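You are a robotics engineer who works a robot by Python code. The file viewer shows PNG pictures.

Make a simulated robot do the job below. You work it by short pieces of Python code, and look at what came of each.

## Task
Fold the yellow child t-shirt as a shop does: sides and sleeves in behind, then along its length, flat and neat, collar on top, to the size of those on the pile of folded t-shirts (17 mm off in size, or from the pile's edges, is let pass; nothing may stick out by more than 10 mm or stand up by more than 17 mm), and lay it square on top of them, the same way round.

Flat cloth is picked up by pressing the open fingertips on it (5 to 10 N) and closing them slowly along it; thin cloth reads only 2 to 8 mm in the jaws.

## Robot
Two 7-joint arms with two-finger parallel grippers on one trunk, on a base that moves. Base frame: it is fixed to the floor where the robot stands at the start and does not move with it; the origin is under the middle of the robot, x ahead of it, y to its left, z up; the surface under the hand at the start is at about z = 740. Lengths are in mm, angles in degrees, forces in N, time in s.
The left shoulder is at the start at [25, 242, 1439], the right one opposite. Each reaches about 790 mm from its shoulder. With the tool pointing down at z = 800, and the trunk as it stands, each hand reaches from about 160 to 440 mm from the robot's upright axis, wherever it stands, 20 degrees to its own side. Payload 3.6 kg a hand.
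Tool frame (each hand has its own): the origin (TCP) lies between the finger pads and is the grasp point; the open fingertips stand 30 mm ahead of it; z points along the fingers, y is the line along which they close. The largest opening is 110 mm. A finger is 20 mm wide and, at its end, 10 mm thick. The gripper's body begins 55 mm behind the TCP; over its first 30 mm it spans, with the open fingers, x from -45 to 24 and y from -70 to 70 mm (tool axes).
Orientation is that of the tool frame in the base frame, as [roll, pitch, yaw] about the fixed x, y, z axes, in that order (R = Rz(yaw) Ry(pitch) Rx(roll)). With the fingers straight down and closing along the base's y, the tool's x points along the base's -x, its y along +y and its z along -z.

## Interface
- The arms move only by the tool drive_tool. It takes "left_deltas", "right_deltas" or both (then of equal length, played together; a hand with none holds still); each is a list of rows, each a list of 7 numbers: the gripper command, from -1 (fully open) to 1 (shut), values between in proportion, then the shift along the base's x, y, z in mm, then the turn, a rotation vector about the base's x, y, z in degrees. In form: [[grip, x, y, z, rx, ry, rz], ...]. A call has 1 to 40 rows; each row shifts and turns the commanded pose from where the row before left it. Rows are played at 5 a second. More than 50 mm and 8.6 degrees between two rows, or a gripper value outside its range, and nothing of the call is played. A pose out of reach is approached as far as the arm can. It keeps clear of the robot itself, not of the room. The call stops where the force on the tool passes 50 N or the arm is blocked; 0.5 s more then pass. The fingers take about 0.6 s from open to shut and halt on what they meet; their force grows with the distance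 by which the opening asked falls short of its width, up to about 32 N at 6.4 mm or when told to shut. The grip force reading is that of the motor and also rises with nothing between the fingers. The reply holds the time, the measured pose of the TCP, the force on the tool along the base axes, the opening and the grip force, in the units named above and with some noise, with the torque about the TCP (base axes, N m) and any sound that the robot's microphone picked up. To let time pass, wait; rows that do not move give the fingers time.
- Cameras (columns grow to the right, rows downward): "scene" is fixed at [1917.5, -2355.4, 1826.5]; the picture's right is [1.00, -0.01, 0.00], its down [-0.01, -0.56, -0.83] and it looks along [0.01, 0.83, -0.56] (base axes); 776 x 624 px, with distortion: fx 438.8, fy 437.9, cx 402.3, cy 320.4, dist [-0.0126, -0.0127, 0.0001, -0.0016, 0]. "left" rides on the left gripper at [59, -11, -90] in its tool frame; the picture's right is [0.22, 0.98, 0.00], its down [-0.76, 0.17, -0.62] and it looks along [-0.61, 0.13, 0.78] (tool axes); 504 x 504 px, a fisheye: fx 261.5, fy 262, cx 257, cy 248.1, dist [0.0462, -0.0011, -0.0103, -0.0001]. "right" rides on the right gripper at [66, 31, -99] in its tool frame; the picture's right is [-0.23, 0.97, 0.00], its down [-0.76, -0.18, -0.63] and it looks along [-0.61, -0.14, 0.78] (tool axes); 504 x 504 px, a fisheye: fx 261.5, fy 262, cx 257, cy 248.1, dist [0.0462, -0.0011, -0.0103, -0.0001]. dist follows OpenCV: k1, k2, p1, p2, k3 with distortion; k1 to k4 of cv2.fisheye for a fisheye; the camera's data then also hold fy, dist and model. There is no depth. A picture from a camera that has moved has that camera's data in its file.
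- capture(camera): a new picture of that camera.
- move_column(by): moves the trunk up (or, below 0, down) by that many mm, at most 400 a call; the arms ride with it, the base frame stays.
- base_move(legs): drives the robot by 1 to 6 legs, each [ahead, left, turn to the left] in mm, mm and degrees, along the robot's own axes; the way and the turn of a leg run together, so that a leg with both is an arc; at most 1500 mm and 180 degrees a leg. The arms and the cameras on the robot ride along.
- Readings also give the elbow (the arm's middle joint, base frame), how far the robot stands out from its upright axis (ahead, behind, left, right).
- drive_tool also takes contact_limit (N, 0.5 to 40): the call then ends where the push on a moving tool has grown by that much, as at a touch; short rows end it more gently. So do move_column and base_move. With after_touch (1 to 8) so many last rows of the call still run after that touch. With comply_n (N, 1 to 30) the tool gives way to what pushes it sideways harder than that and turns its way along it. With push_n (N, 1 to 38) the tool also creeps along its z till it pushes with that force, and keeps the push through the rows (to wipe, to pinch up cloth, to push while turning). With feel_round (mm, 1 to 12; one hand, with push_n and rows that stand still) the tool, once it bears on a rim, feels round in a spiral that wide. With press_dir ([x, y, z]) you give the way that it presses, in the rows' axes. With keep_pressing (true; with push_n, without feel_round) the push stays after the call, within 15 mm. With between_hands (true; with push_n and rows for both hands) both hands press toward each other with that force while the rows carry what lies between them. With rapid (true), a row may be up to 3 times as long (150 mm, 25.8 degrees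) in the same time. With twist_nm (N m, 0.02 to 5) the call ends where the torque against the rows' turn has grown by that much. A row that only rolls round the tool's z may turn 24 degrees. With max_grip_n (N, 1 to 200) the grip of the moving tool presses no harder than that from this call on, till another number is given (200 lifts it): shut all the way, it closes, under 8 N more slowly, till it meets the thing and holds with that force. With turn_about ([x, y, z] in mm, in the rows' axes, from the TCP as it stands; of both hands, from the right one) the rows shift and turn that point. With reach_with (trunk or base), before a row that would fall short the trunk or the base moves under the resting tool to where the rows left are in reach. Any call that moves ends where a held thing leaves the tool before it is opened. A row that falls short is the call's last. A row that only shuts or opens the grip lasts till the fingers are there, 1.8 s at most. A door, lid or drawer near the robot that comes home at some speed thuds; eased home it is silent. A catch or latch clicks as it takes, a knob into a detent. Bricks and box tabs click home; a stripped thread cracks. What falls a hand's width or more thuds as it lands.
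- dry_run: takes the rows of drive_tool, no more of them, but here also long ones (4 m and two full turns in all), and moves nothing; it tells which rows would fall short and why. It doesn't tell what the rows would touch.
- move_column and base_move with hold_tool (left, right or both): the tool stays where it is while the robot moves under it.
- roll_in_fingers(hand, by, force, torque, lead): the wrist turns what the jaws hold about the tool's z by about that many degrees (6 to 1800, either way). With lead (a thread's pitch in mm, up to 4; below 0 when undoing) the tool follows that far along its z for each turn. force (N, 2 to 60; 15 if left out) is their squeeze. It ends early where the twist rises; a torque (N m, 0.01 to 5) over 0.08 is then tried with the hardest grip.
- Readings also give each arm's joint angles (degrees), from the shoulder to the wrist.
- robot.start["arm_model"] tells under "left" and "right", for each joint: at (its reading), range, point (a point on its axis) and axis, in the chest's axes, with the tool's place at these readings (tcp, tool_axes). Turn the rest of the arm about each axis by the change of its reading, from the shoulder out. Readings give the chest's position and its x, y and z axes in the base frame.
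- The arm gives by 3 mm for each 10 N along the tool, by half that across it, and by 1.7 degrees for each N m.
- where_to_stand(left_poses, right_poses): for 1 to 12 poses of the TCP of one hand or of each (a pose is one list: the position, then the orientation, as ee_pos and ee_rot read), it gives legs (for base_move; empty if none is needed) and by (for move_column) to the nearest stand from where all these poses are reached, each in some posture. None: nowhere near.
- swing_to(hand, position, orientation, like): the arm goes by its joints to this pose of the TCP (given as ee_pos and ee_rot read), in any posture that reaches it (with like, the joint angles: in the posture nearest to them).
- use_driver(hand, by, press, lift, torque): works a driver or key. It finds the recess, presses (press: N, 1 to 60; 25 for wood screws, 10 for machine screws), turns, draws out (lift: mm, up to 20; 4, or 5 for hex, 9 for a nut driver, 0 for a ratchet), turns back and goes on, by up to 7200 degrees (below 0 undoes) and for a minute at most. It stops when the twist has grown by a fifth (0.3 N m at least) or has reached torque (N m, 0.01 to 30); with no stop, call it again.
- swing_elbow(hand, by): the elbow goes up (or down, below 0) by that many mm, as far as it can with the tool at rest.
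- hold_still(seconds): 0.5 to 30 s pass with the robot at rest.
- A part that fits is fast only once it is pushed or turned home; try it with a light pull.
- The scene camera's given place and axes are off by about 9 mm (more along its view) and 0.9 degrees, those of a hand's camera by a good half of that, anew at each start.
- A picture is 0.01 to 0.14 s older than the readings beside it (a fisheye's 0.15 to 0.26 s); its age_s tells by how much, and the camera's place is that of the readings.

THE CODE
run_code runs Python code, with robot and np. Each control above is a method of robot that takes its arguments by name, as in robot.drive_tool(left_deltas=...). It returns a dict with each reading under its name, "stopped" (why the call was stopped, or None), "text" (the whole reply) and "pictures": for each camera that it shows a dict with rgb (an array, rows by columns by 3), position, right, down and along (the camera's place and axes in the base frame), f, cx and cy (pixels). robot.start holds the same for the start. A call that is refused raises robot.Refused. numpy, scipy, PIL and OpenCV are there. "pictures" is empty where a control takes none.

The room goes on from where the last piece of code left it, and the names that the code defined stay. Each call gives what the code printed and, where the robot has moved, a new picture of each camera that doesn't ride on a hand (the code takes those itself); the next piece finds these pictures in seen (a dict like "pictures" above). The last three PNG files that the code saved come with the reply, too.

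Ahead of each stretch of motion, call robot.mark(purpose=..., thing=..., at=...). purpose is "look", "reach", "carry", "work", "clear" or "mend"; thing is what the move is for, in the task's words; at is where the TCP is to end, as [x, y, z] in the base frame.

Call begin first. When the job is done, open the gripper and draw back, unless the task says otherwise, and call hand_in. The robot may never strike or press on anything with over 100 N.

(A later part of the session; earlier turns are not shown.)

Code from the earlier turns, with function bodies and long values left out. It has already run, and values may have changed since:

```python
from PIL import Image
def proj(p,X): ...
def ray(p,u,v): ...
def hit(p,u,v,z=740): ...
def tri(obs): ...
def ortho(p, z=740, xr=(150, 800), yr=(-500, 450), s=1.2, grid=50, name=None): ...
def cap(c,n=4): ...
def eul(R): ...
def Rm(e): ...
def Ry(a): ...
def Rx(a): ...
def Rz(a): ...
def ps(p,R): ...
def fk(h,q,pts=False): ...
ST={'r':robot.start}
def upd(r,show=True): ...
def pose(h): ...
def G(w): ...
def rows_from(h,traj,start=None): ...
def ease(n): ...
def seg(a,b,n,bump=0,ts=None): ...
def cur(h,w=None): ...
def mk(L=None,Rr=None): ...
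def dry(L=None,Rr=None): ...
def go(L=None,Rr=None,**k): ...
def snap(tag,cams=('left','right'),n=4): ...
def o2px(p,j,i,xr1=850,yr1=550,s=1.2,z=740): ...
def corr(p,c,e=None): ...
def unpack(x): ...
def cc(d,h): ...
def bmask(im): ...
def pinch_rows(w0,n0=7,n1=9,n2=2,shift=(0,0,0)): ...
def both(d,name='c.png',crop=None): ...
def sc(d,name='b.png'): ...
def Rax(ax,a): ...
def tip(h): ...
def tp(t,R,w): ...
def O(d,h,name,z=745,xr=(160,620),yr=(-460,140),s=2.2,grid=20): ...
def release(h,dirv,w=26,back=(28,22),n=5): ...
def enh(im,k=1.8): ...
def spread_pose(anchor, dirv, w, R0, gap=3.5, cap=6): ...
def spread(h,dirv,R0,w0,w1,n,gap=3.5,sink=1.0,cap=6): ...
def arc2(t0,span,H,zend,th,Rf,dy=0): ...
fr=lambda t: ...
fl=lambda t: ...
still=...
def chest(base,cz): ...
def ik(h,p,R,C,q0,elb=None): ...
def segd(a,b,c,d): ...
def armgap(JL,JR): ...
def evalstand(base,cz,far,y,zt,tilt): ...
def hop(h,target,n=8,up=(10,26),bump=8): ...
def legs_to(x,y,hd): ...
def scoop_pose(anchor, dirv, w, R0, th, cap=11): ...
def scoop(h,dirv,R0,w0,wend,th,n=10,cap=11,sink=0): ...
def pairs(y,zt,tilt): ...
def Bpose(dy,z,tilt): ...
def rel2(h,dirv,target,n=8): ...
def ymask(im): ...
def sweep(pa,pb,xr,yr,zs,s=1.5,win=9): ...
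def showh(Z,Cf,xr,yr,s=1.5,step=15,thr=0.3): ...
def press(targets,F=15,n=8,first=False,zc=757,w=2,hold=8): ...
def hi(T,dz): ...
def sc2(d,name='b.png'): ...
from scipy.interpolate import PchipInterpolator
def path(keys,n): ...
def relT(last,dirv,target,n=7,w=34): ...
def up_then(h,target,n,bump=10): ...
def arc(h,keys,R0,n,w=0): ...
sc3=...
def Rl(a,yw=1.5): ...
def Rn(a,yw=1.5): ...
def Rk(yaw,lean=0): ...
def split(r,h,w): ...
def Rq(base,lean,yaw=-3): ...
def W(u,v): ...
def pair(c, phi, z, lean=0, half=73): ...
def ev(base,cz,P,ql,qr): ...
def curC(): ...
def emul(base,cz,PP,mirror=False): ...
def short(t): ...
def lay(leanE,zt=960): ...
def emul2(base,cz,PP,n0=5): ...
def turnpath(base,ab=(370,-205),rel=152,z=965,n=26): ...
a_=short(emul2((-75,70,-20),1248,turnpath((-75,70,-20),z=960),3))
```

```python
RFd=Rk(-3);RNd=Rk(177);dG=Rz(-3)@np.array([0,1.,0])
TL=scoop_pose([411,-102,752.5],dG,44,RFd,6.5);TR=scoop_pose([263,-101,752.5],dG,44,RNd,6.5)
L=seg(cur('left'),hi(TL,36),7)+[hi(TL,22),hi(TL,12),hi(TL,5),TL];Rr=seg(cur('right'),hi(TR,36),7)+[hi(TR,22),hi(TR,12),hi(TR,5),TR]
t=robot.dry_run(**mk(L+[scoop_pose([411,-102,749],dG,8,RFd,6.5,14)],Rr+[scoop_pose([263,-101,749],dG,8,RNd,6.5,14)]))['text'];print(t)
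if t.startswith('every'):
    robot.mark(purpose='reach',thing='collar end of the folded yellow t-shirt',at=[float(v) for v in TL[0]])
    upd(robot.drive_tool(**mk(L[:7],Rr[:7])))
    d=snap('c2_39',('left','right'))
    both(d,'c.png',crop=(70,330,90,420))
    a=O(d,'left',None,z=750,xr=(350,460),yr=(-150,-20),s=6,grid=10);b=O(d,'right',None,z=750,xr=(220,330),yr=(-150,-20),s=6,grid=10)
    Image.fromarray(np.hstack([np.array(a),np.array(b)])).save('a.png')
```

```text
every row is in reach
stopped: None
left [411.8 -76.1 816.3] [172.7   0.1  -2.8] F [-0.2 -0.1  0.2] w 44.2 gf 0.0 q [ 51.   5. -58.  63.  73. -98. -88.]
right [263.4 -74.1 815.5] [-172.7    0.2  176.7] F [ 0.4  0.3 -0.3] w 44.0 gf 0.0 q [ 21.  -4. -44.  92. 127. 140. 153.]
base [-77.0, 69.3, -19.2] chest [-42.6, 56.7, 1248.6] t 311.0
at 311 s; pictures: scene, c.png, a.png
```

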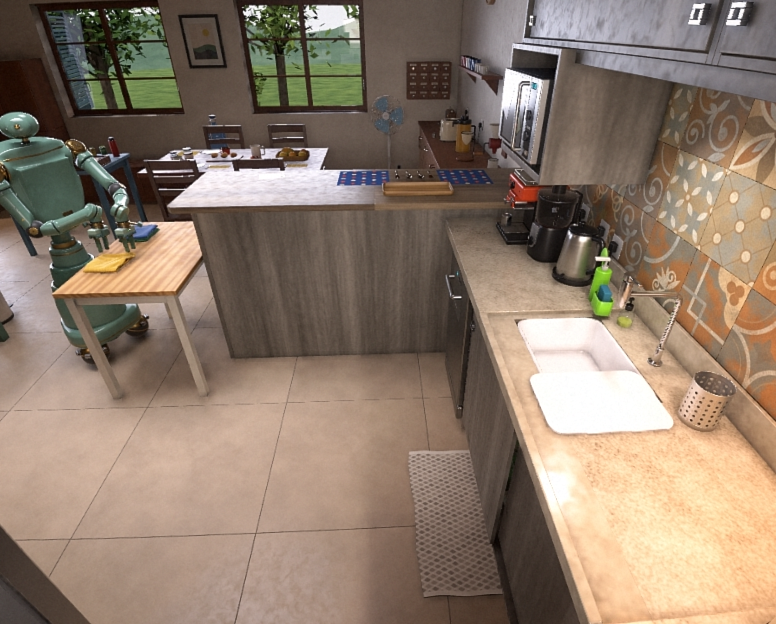

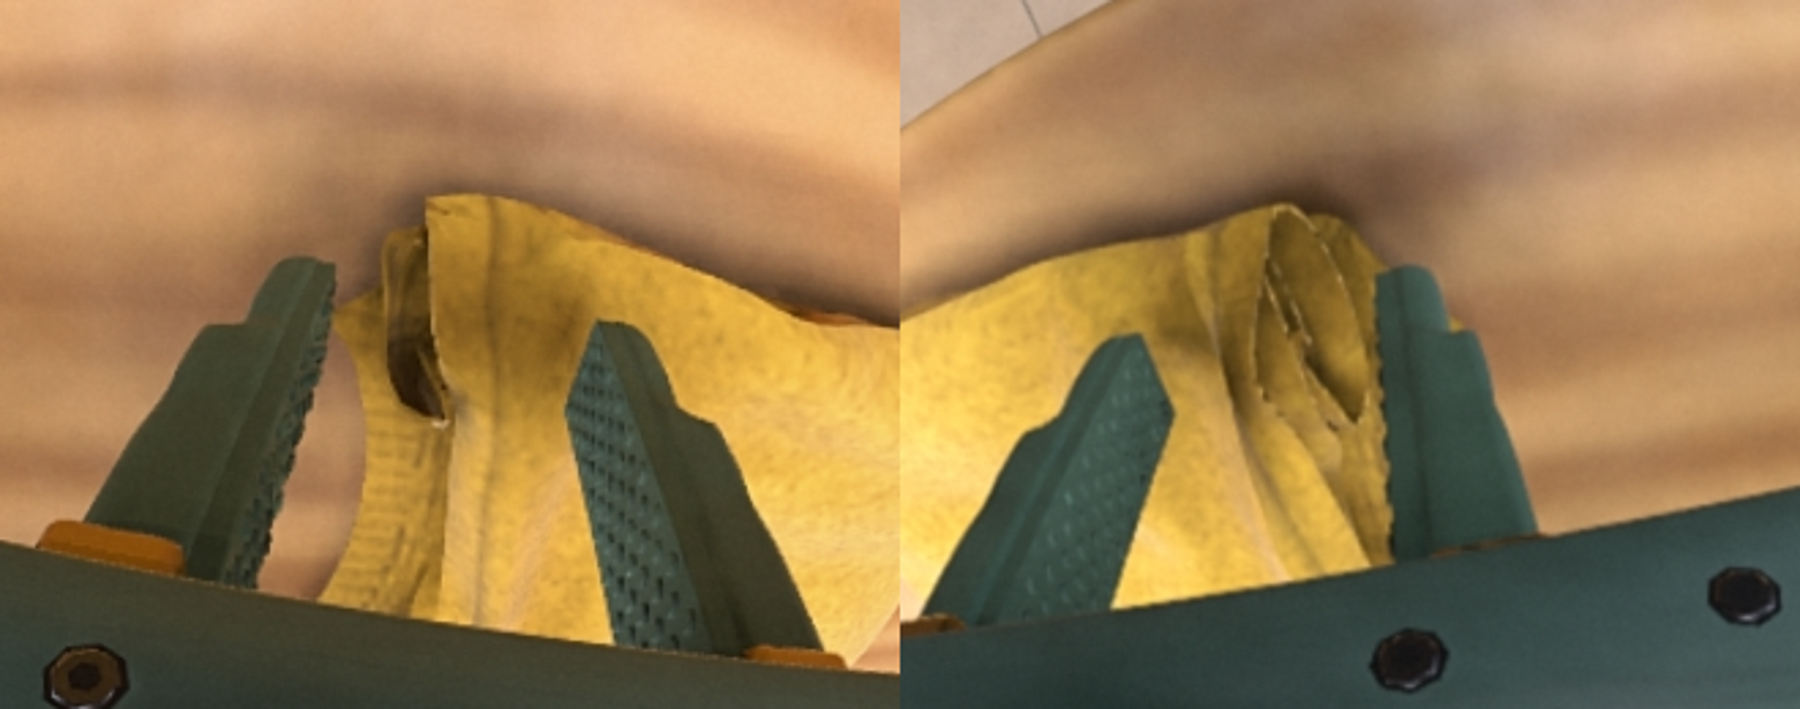

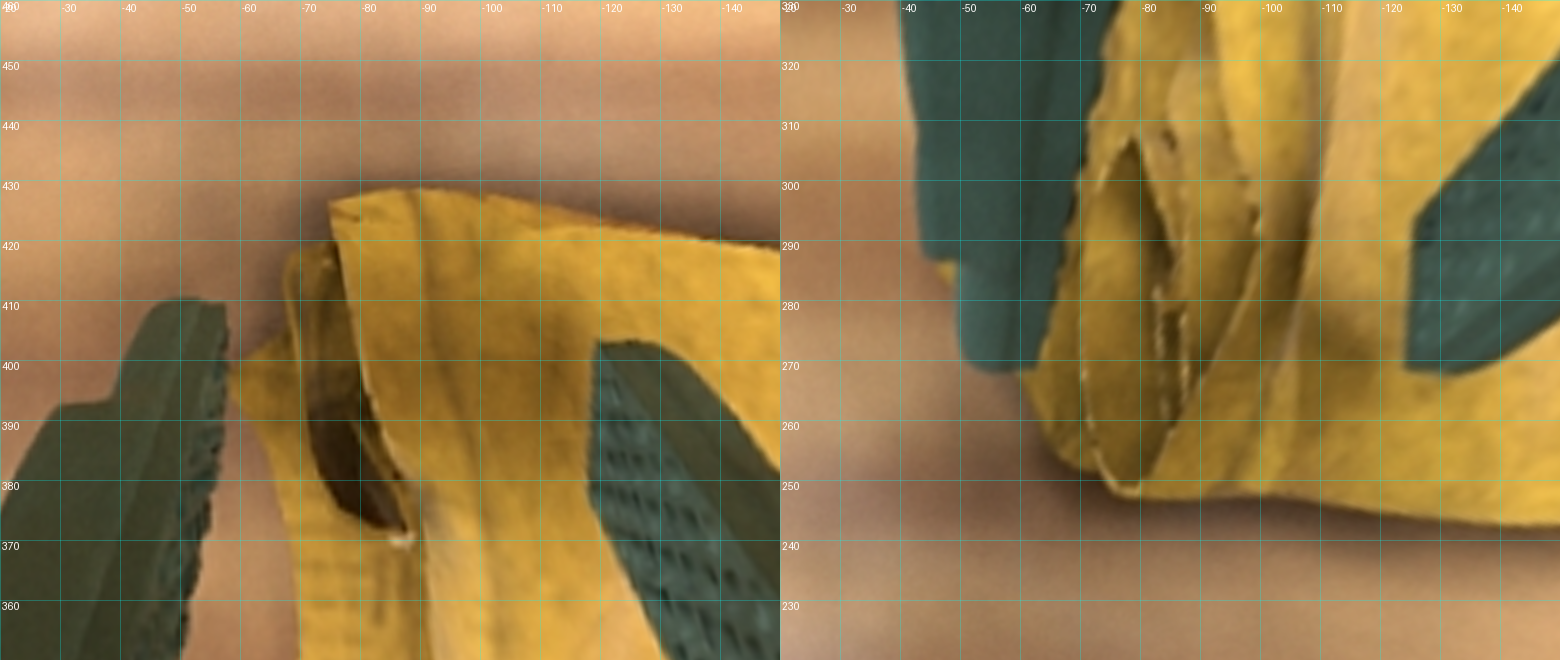

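```python
TL=scoop_pose([411,-108.5,752.5],dG,48,RFd,6.5);TR=scoop_pose([261,-106.5,752.5],dG,50,RNd,6.5)
L=seg(cur('left'),hi(TL,12),3)+[hi(TL,5),TL];Rr=seg(cur('right'),hi(TR,12),3)+[hi(TR,5),TR]
robot.mark(purpose='reach',thing='collar end of the folded yellow t-shirt',at=[float(v) for v in TL[0]])
upd(robot.drive_tool(**mk(L,Rr)),False)
r=upd(robot.drive_tool(left_deltas=still(48,5),right_deltas=still(50,5),push_n=7))
print(tip('left'),tip('right'),split(r,'left',48),split(r,'right',50))
d=snap('c2_40',('left','right'))
both(d,'c.png',crop=(70,330,90,420))
```

```text
stopped: None
left [412.9 -81.4 776.2] [173.1  -0.4  -3.2] F [-0.6  0.8  5.3] w 48.2 gf 0.0 q [ 50.   0. -60.  51.  68. -88. -96.]
right [262.5 -78.2 777.5] [-173.4    0.1  177.2] F [0.8 0.5 4.9] w 50.1 gf 0.2 q [ 16.  -7. -38.  86. 130. 127. 156.]
base [-77.0, 69.3, -19.2] chest [-43.5, 57.2, 1248.7] t 313.7
[412.9 -85.  746.4] [262.4 -81.6 747.7] ('load on +y finger', np.float64(0.2), 'on -y finger', np.float64(5.1)) ('load on +y finger', np.float64(-1.1), 'on -y finger', np.float64(6.0))
at 314 s; pictures: scene, c.png
```

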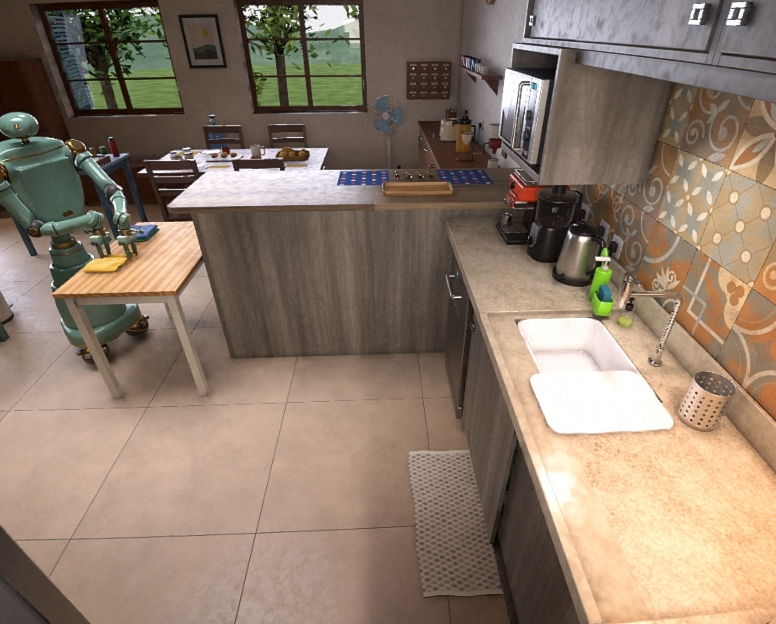

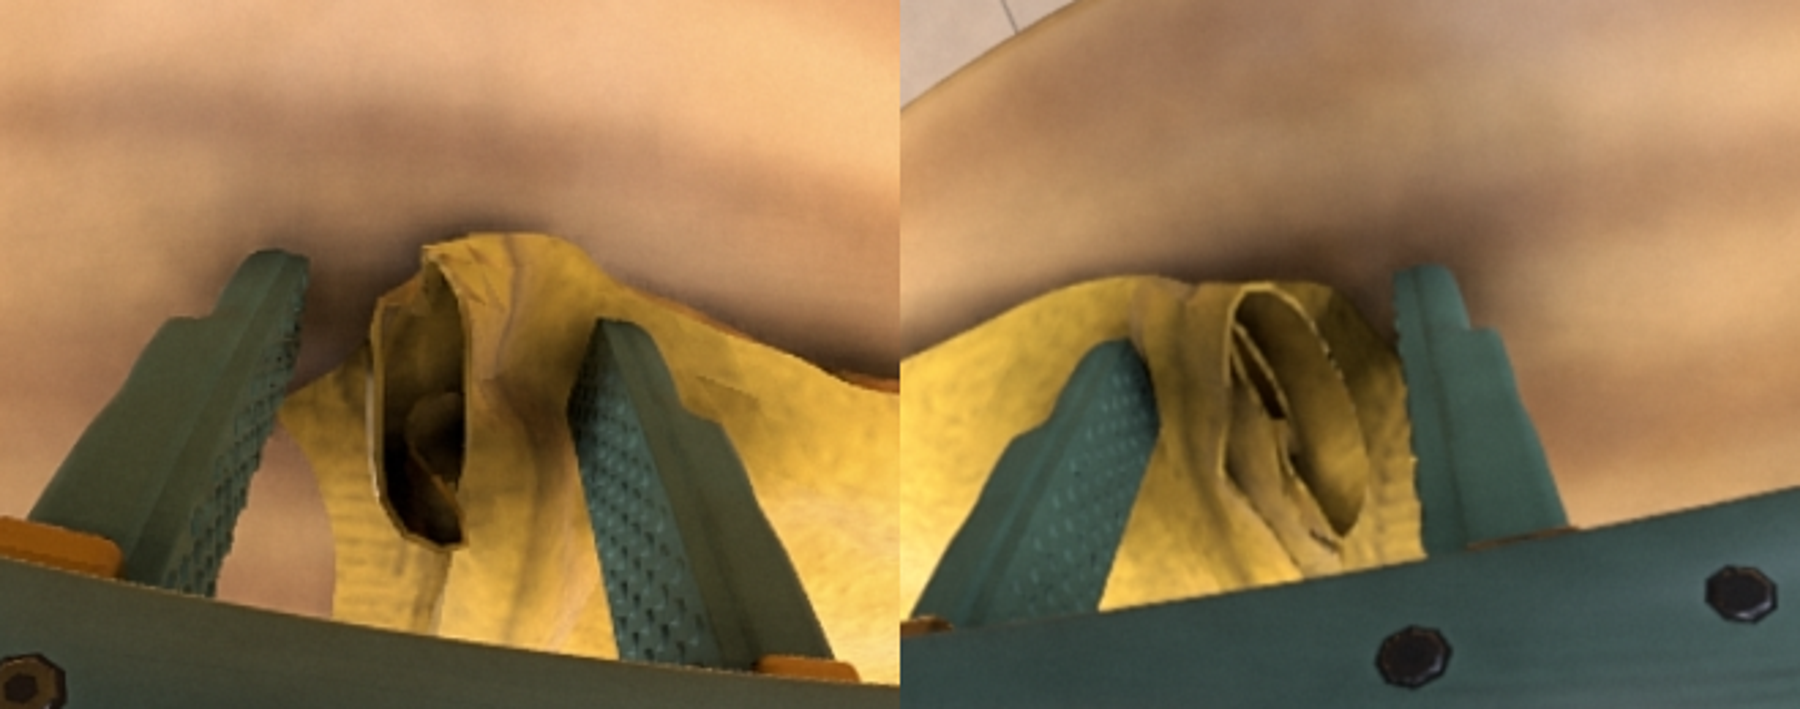

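```python
L=scoop('left',dG,RFd,48,7,7.2,n=10,cap=14,sink=0.3);Rr=scoop('right',dG,RNd,50,7,7.8,n=10,cap=14,sink=0.5)
t=robot.dry_run(**mk(L,Rr))['text'];print(t)
if t.startswith('every'):
    robot.mark(purpose='work',thing='collar end of the folded yellow t-shirt, pinched up',at=[float(v) for v in L[-1][0]])
    r=go(L,Rr)
    d=snap('c2_41',('left','right','scene'))
    both(d,'c.png');sc3(d)
    print(tip('left'),tip('right'))
```

```text
every row is in reach
stopped: stopped in row 11 (left hand): the held thing left the tool; the commanded pose is now the measured one
left [412.4 -97.9 778. ] [166.1   0.3  -3.1] F [-1.2  1.   2.7] w 9.5 gf 2.7 q [  49.    1.  -58.   52.   68.  -82. -101.]
right [262.9 -94.4 779.6] [-165.8    0.1  177. ] F [0.7 1.1 2.6] w 11.2 gf 4.6 q [ 18.  -6. -41.  85. 123. 131. 155.]
base [-77.0, 69.3, -19.2] chest [-43.0, 56.9, 1248.5] t 316.5
[ 411.9 -105.1  748.9] [ 262.6 -101.8  750.5]
at 316 s; pictures: scene, c.png, b.png
```

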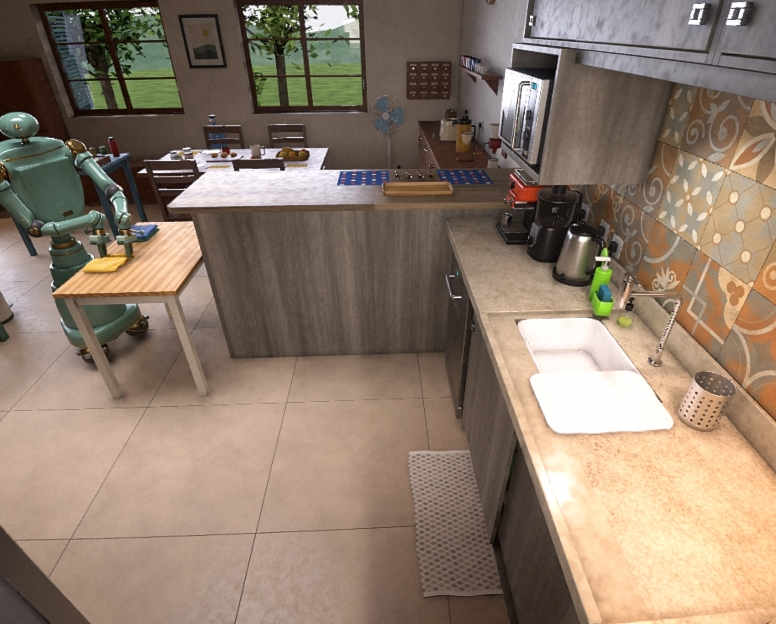

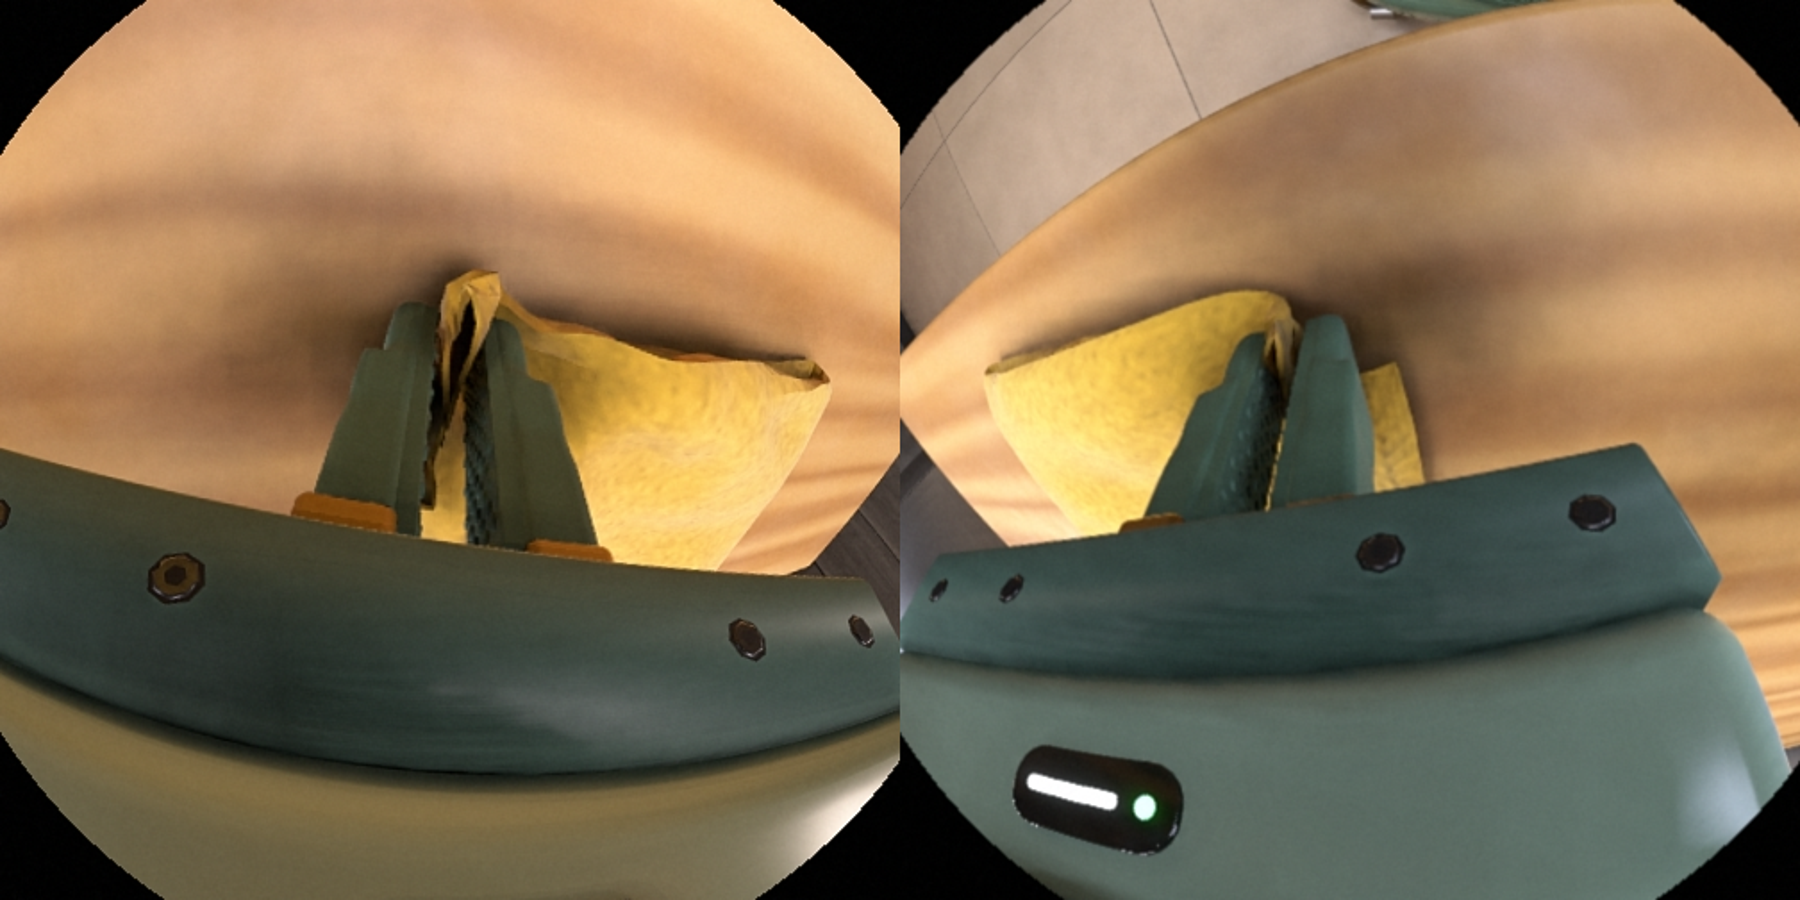

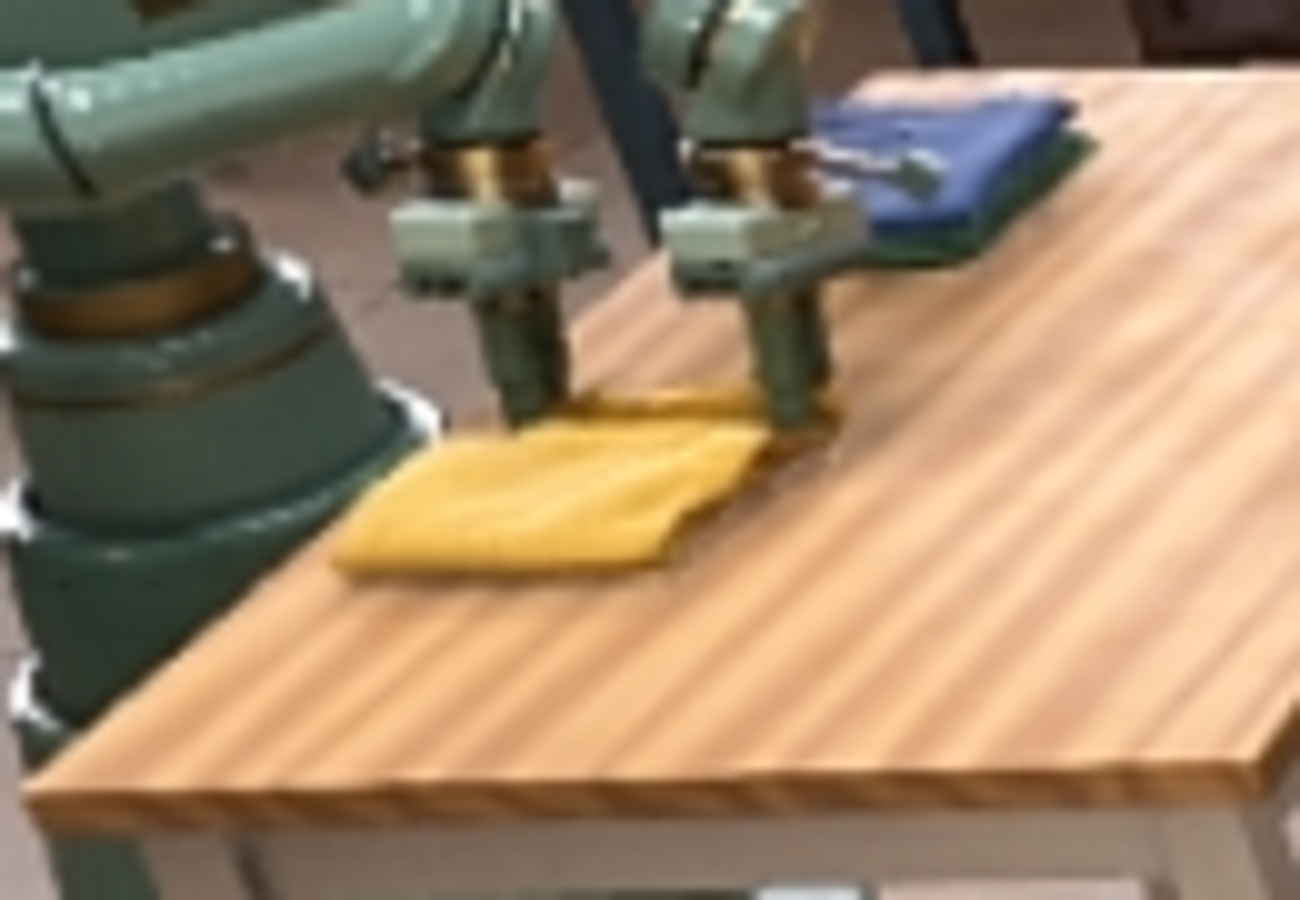

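```python
r=upd(robot.drive_tool(left_deltas=[[1,0,0,-0.5,0,0,0],[1,0,0,0,0,0,0],[1,0,0,0,0,0,0]],right_deltas=[[1,0,0,-0.5,0,0,0],[1,0,0,0,0,0,0],[1,0,0,0,0,0,0]]))
d=snap('c2_42',('left','right'),n=6)
both(d,'c.png',crop=(130,310,170,340))
```

```text
stopped: None
left [412.5 -98.7 778.8] [165.8   0.3  -3.2] F [-1.3  0.   4.5] w 5.3 gf 19.9 q [  50.    1.  -58.   52.   69.  -82. -101.]
right [263.  -94.6 779.1] [-165.7    0.3  177.1] F [ 1.4 -0.1  4.9] w 8.7 gf 25.0 q [ 18.  -6. -41.  85. 123. 131. 155.]
base [-77.0, 69.3, -19.2] chest [-43.2, 56.9, 1248.6] t 317.4
at 317 s; pictures: scene, c.png
```

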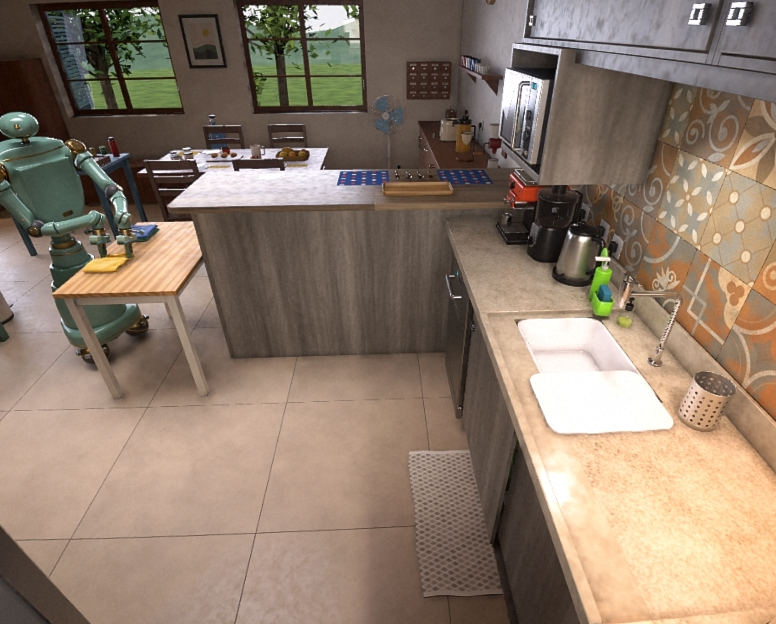

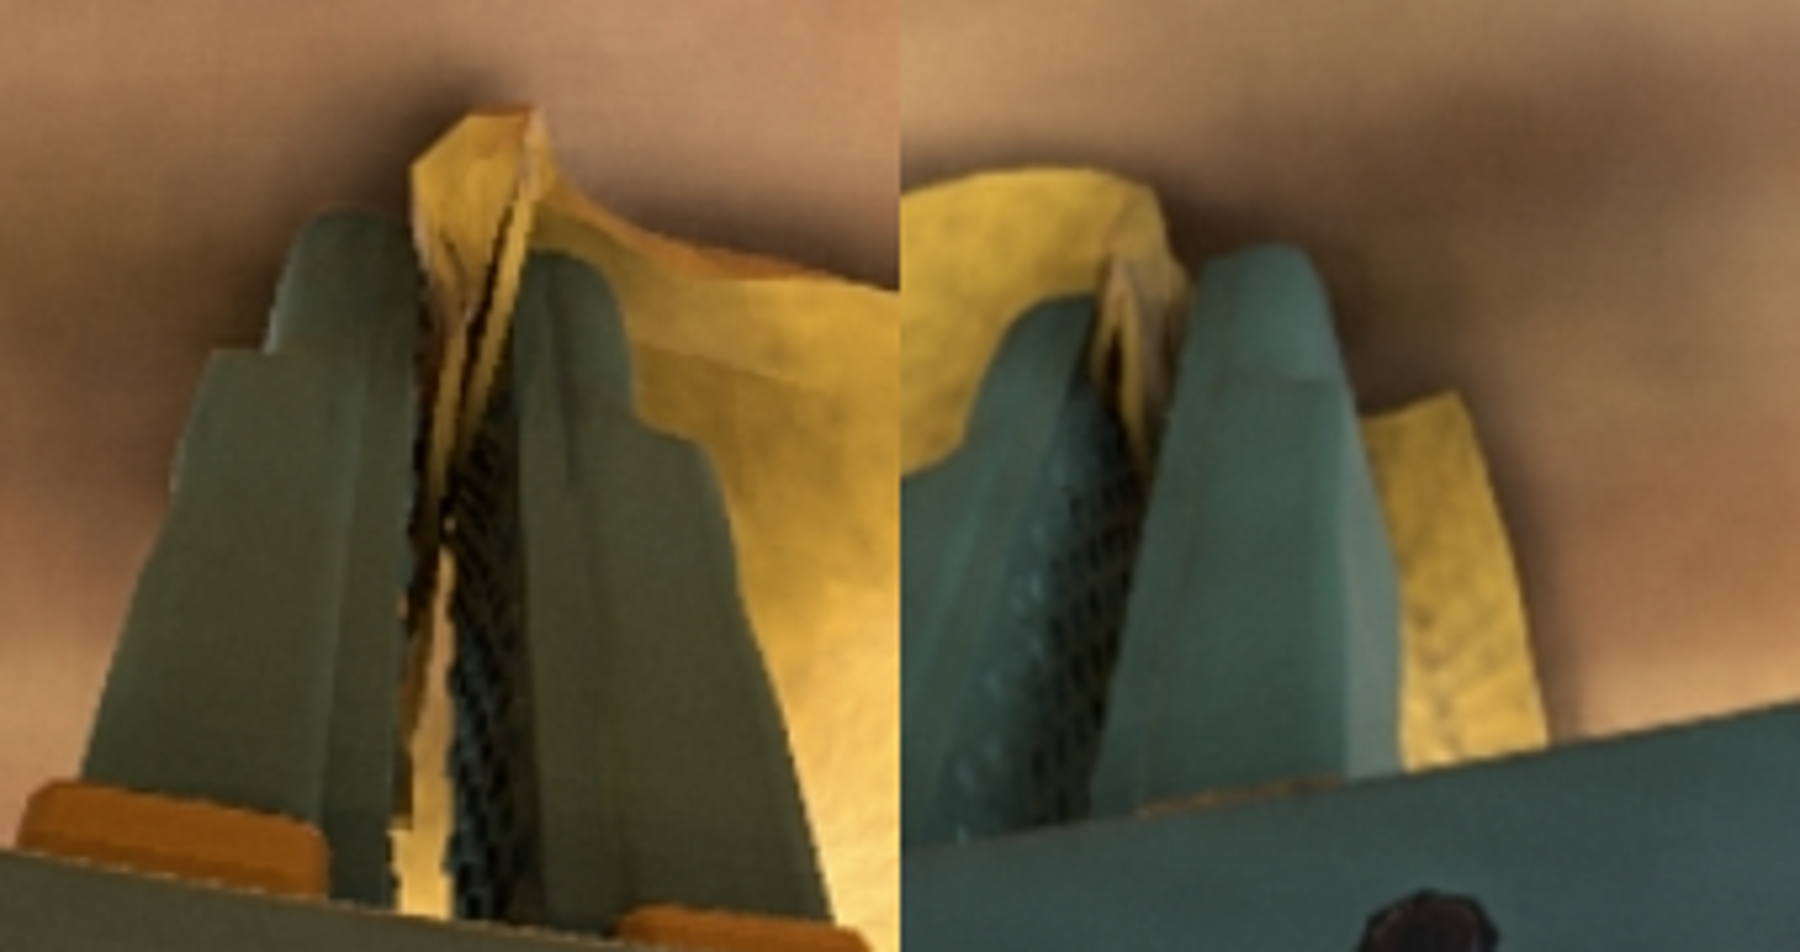

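```python
tl,tr=tip('left'),tip('right');print(tl,tr,np.linalg.norm(tl-tr))
HALF=float(np.linalg.norm((tl-tr)[:2])/2);PH0=float(np.degrees(np.arctan2(*(tl-tr)[[1,0]])));print(HALF,PH0)
def pair(c,phi,z,lean=0,half=None,dyaw=-1.5):
    half=HALF if half is None else half
    a=Rz(phi)@np.array([1,0,0.]);Rt=Rax(a,lean);c=np.array([c[0],c[1],z])
    return tp(c+a*half,Rt@Rk(phi+dyaw),0),tp(c-a*half,Rt@Rk(phi+180+dyaw),0)
P=pair((337,-122),PH0,822,-8)
L=seg(cur('left',0),P[0],6,bump=0);Rr=seg(cur('right',0),P[1],6)
t=robot.dry_run(**mk(L,Rr))['text'];print(t)
robot.mark(purpose='carry',thing='folded yellow t-shirt, lifted to turn it face up',at=[float(v) for v in L[-1][0]])
go(L,Rr)
d=snap('c2_43',('left','right','scene'))
both(d,'c.png');sc3(d)
```

```text
[ 411.9 -106.   749.7] [ 262.8 -102.   750. ] 149.21481843612912
74.60724519406595 -1.5480473326869115
every row is in reach
stopped: None
left [ 411.7 -118.9  849.3] [172.2   0.1  -3.3] F [-0.8 -0.1 -0.2] w 4.5 gf 32.0 q [  56.   -2.  -58.   56.   74. -100.  -87.]
right [ 262.6 -115.7  849.8] [-172.    -0.2  177.1] F [ 0.5  0.5 -0.2] w 8.4 gf 24.5 q [ 25.   2. -43. 100. 122. 155. 141.]
base [-77.0, 69.3, -19.2] chest [-42.6, 56.6, 1248.9] t 319.2
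at 319 s; pictures: scene, c.png, b.png
```

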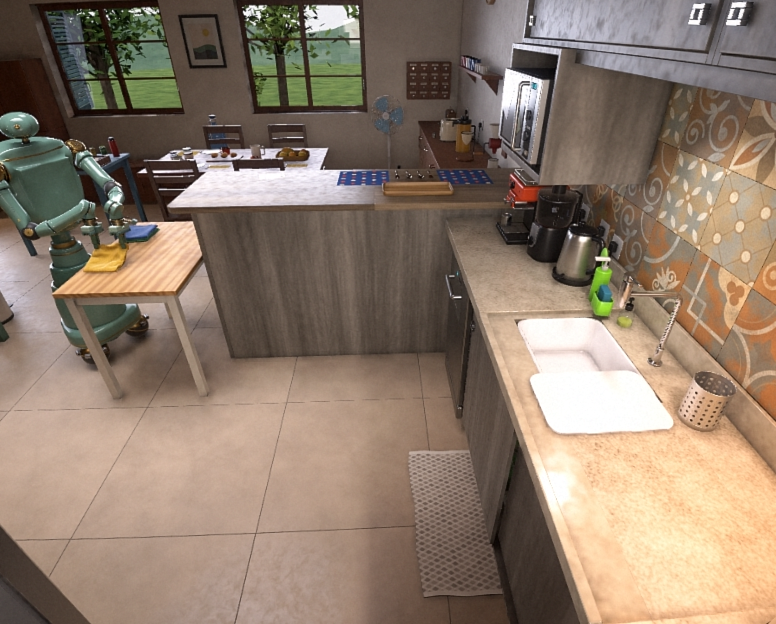

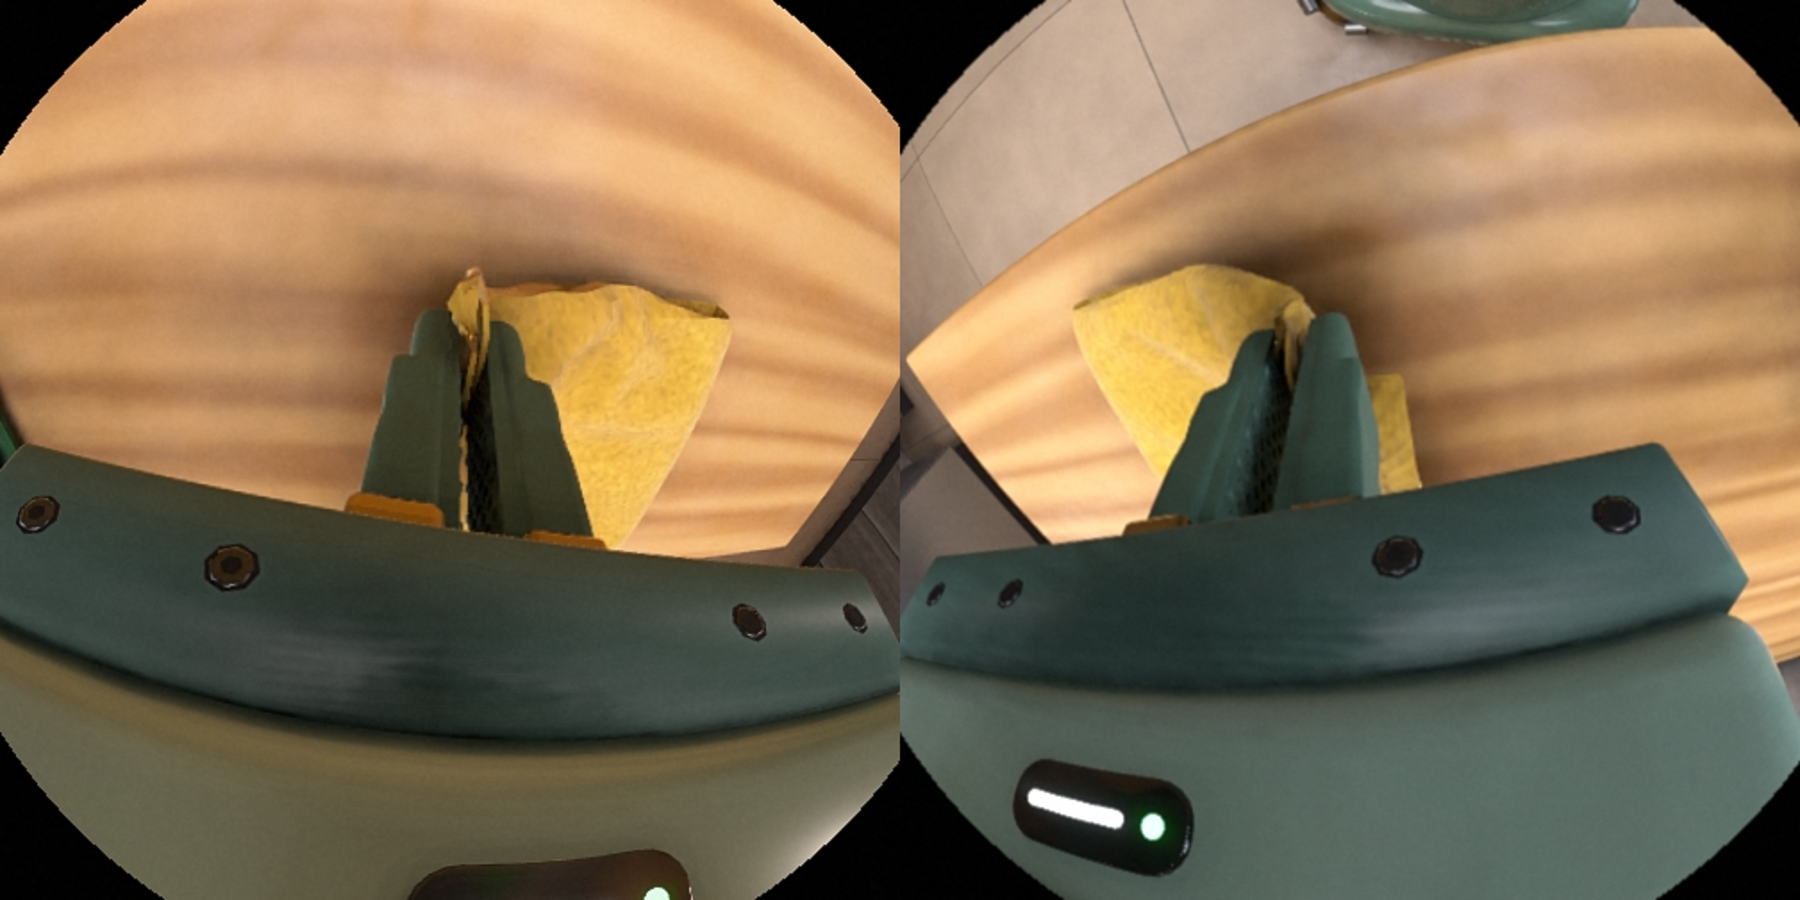

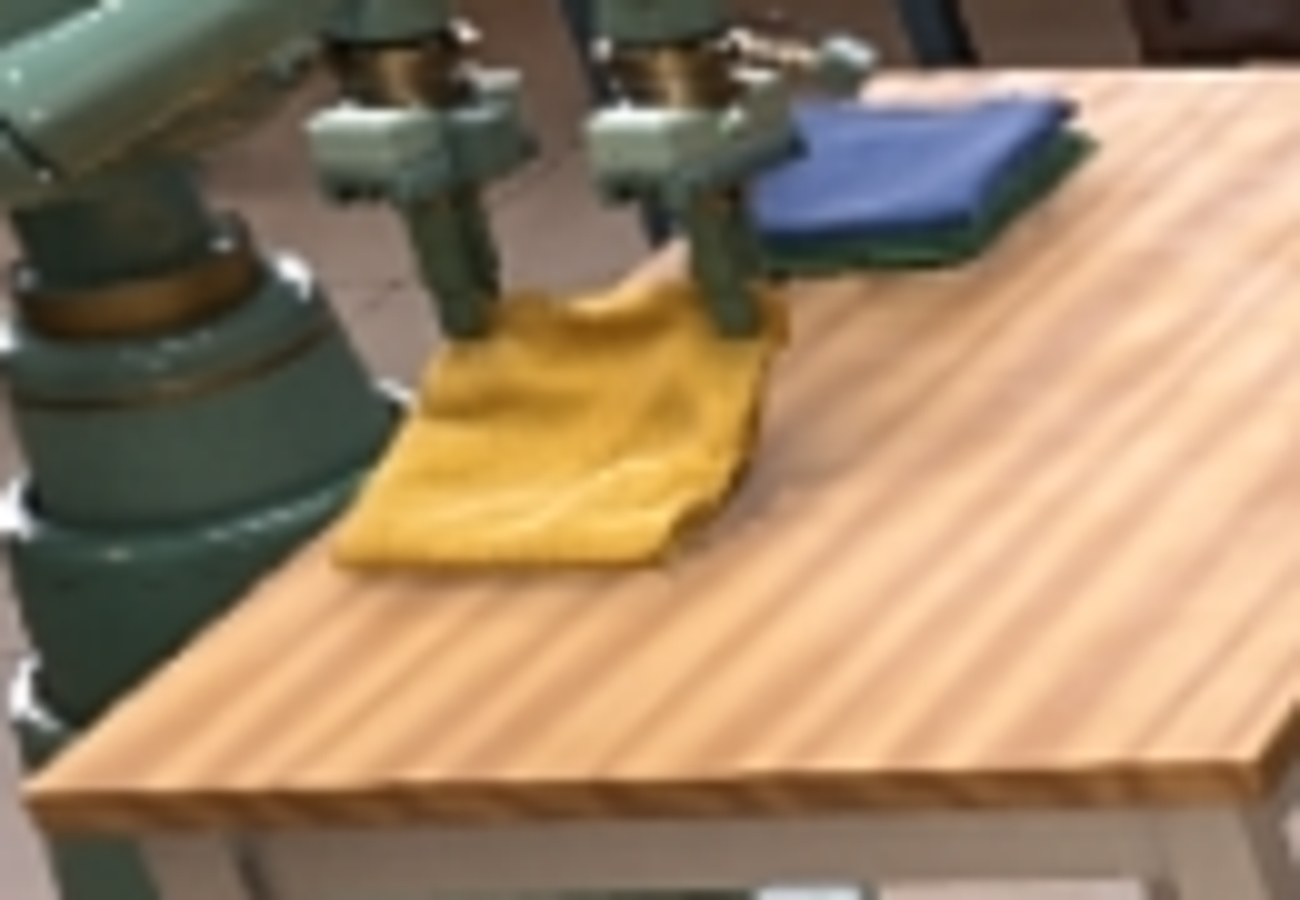

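```python
base=ST['r']['robot x, y, heading']
e=np.array(base[:2])+(Rz(base[2])@np.array([368,-205,0.]))[:2];phe=base[2]+152
K=np.array([[337,-122,822,PH0,-8],[335,-168,890,PH0,-3],[328,-208,938,10,0],[305,-232,952,50,0],[(298+e[0])/2,(-240+e[1])/2,955,95,0],[e[0],e[1],964,phe,0]])
s=np.array([0,0.13,0.27,0.5,0.74,1]);n=30
tt=np.arange(1,n+1)/n;tt=0.75*tt+0.25*(3*tt**2-2*tt**3)
PP=[pair(k[:2],k[3],k[2],k[4]) for k in PchipInterpolator(s,K,axis=0)(tt)]
L=[p[0] for p in PP];Rr=[p[1] for p in PP]
rows=np.array(mk(L,Rr)['left_deltas']);print(np.linalg.norm(rows[:,4:],axis=1).max(),np.linalg.norm(rows[:,1:4],axis=1).max(),e,phe)
t=robot.dry_run(**mk(L,Rr))['text'];print(t)
if t.startswith('every'):
    robot.mark(purpose='carry',thing='folded yellow t-shirt, turned round to lie face up',at=[float(v) for v in L[-1][0]])
    go(L,Rr)
    d=snap('c2_44',('left','right','scene'))
    both(d,'c.png');Image.fromarray(d['scene']['rgb'][195:295,30:175]).resize((1305,900),Image.BICUBIC).save('b.png')
```

```text
7.2873707398976 21.18929331021007 [ 203.1 -245.3] 132.8
every row is in reach
stopped: None
left [ 152.1 -190.4  994.6] [179.9  -0.3 131.3] F [-0.6 -0.4 -0.6] w 4.2 gf 32.5 q [  73.  -18.  -83.   85.  112. -126.  115.]
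right [ 253.9 -301.1  994.6] [179.7   0.1 -48.8] F [ 1.   0.1 -0.7] w 7.8 gf 23.1 q [ 46.  37. -36. 112. 165. 163.   4.]
base [-77.0, 69.3, -19.2] chest [-42.4, 56.2, 1248.3] t 325.7
at 326 s; pictures: scene, c.png, b.png
```

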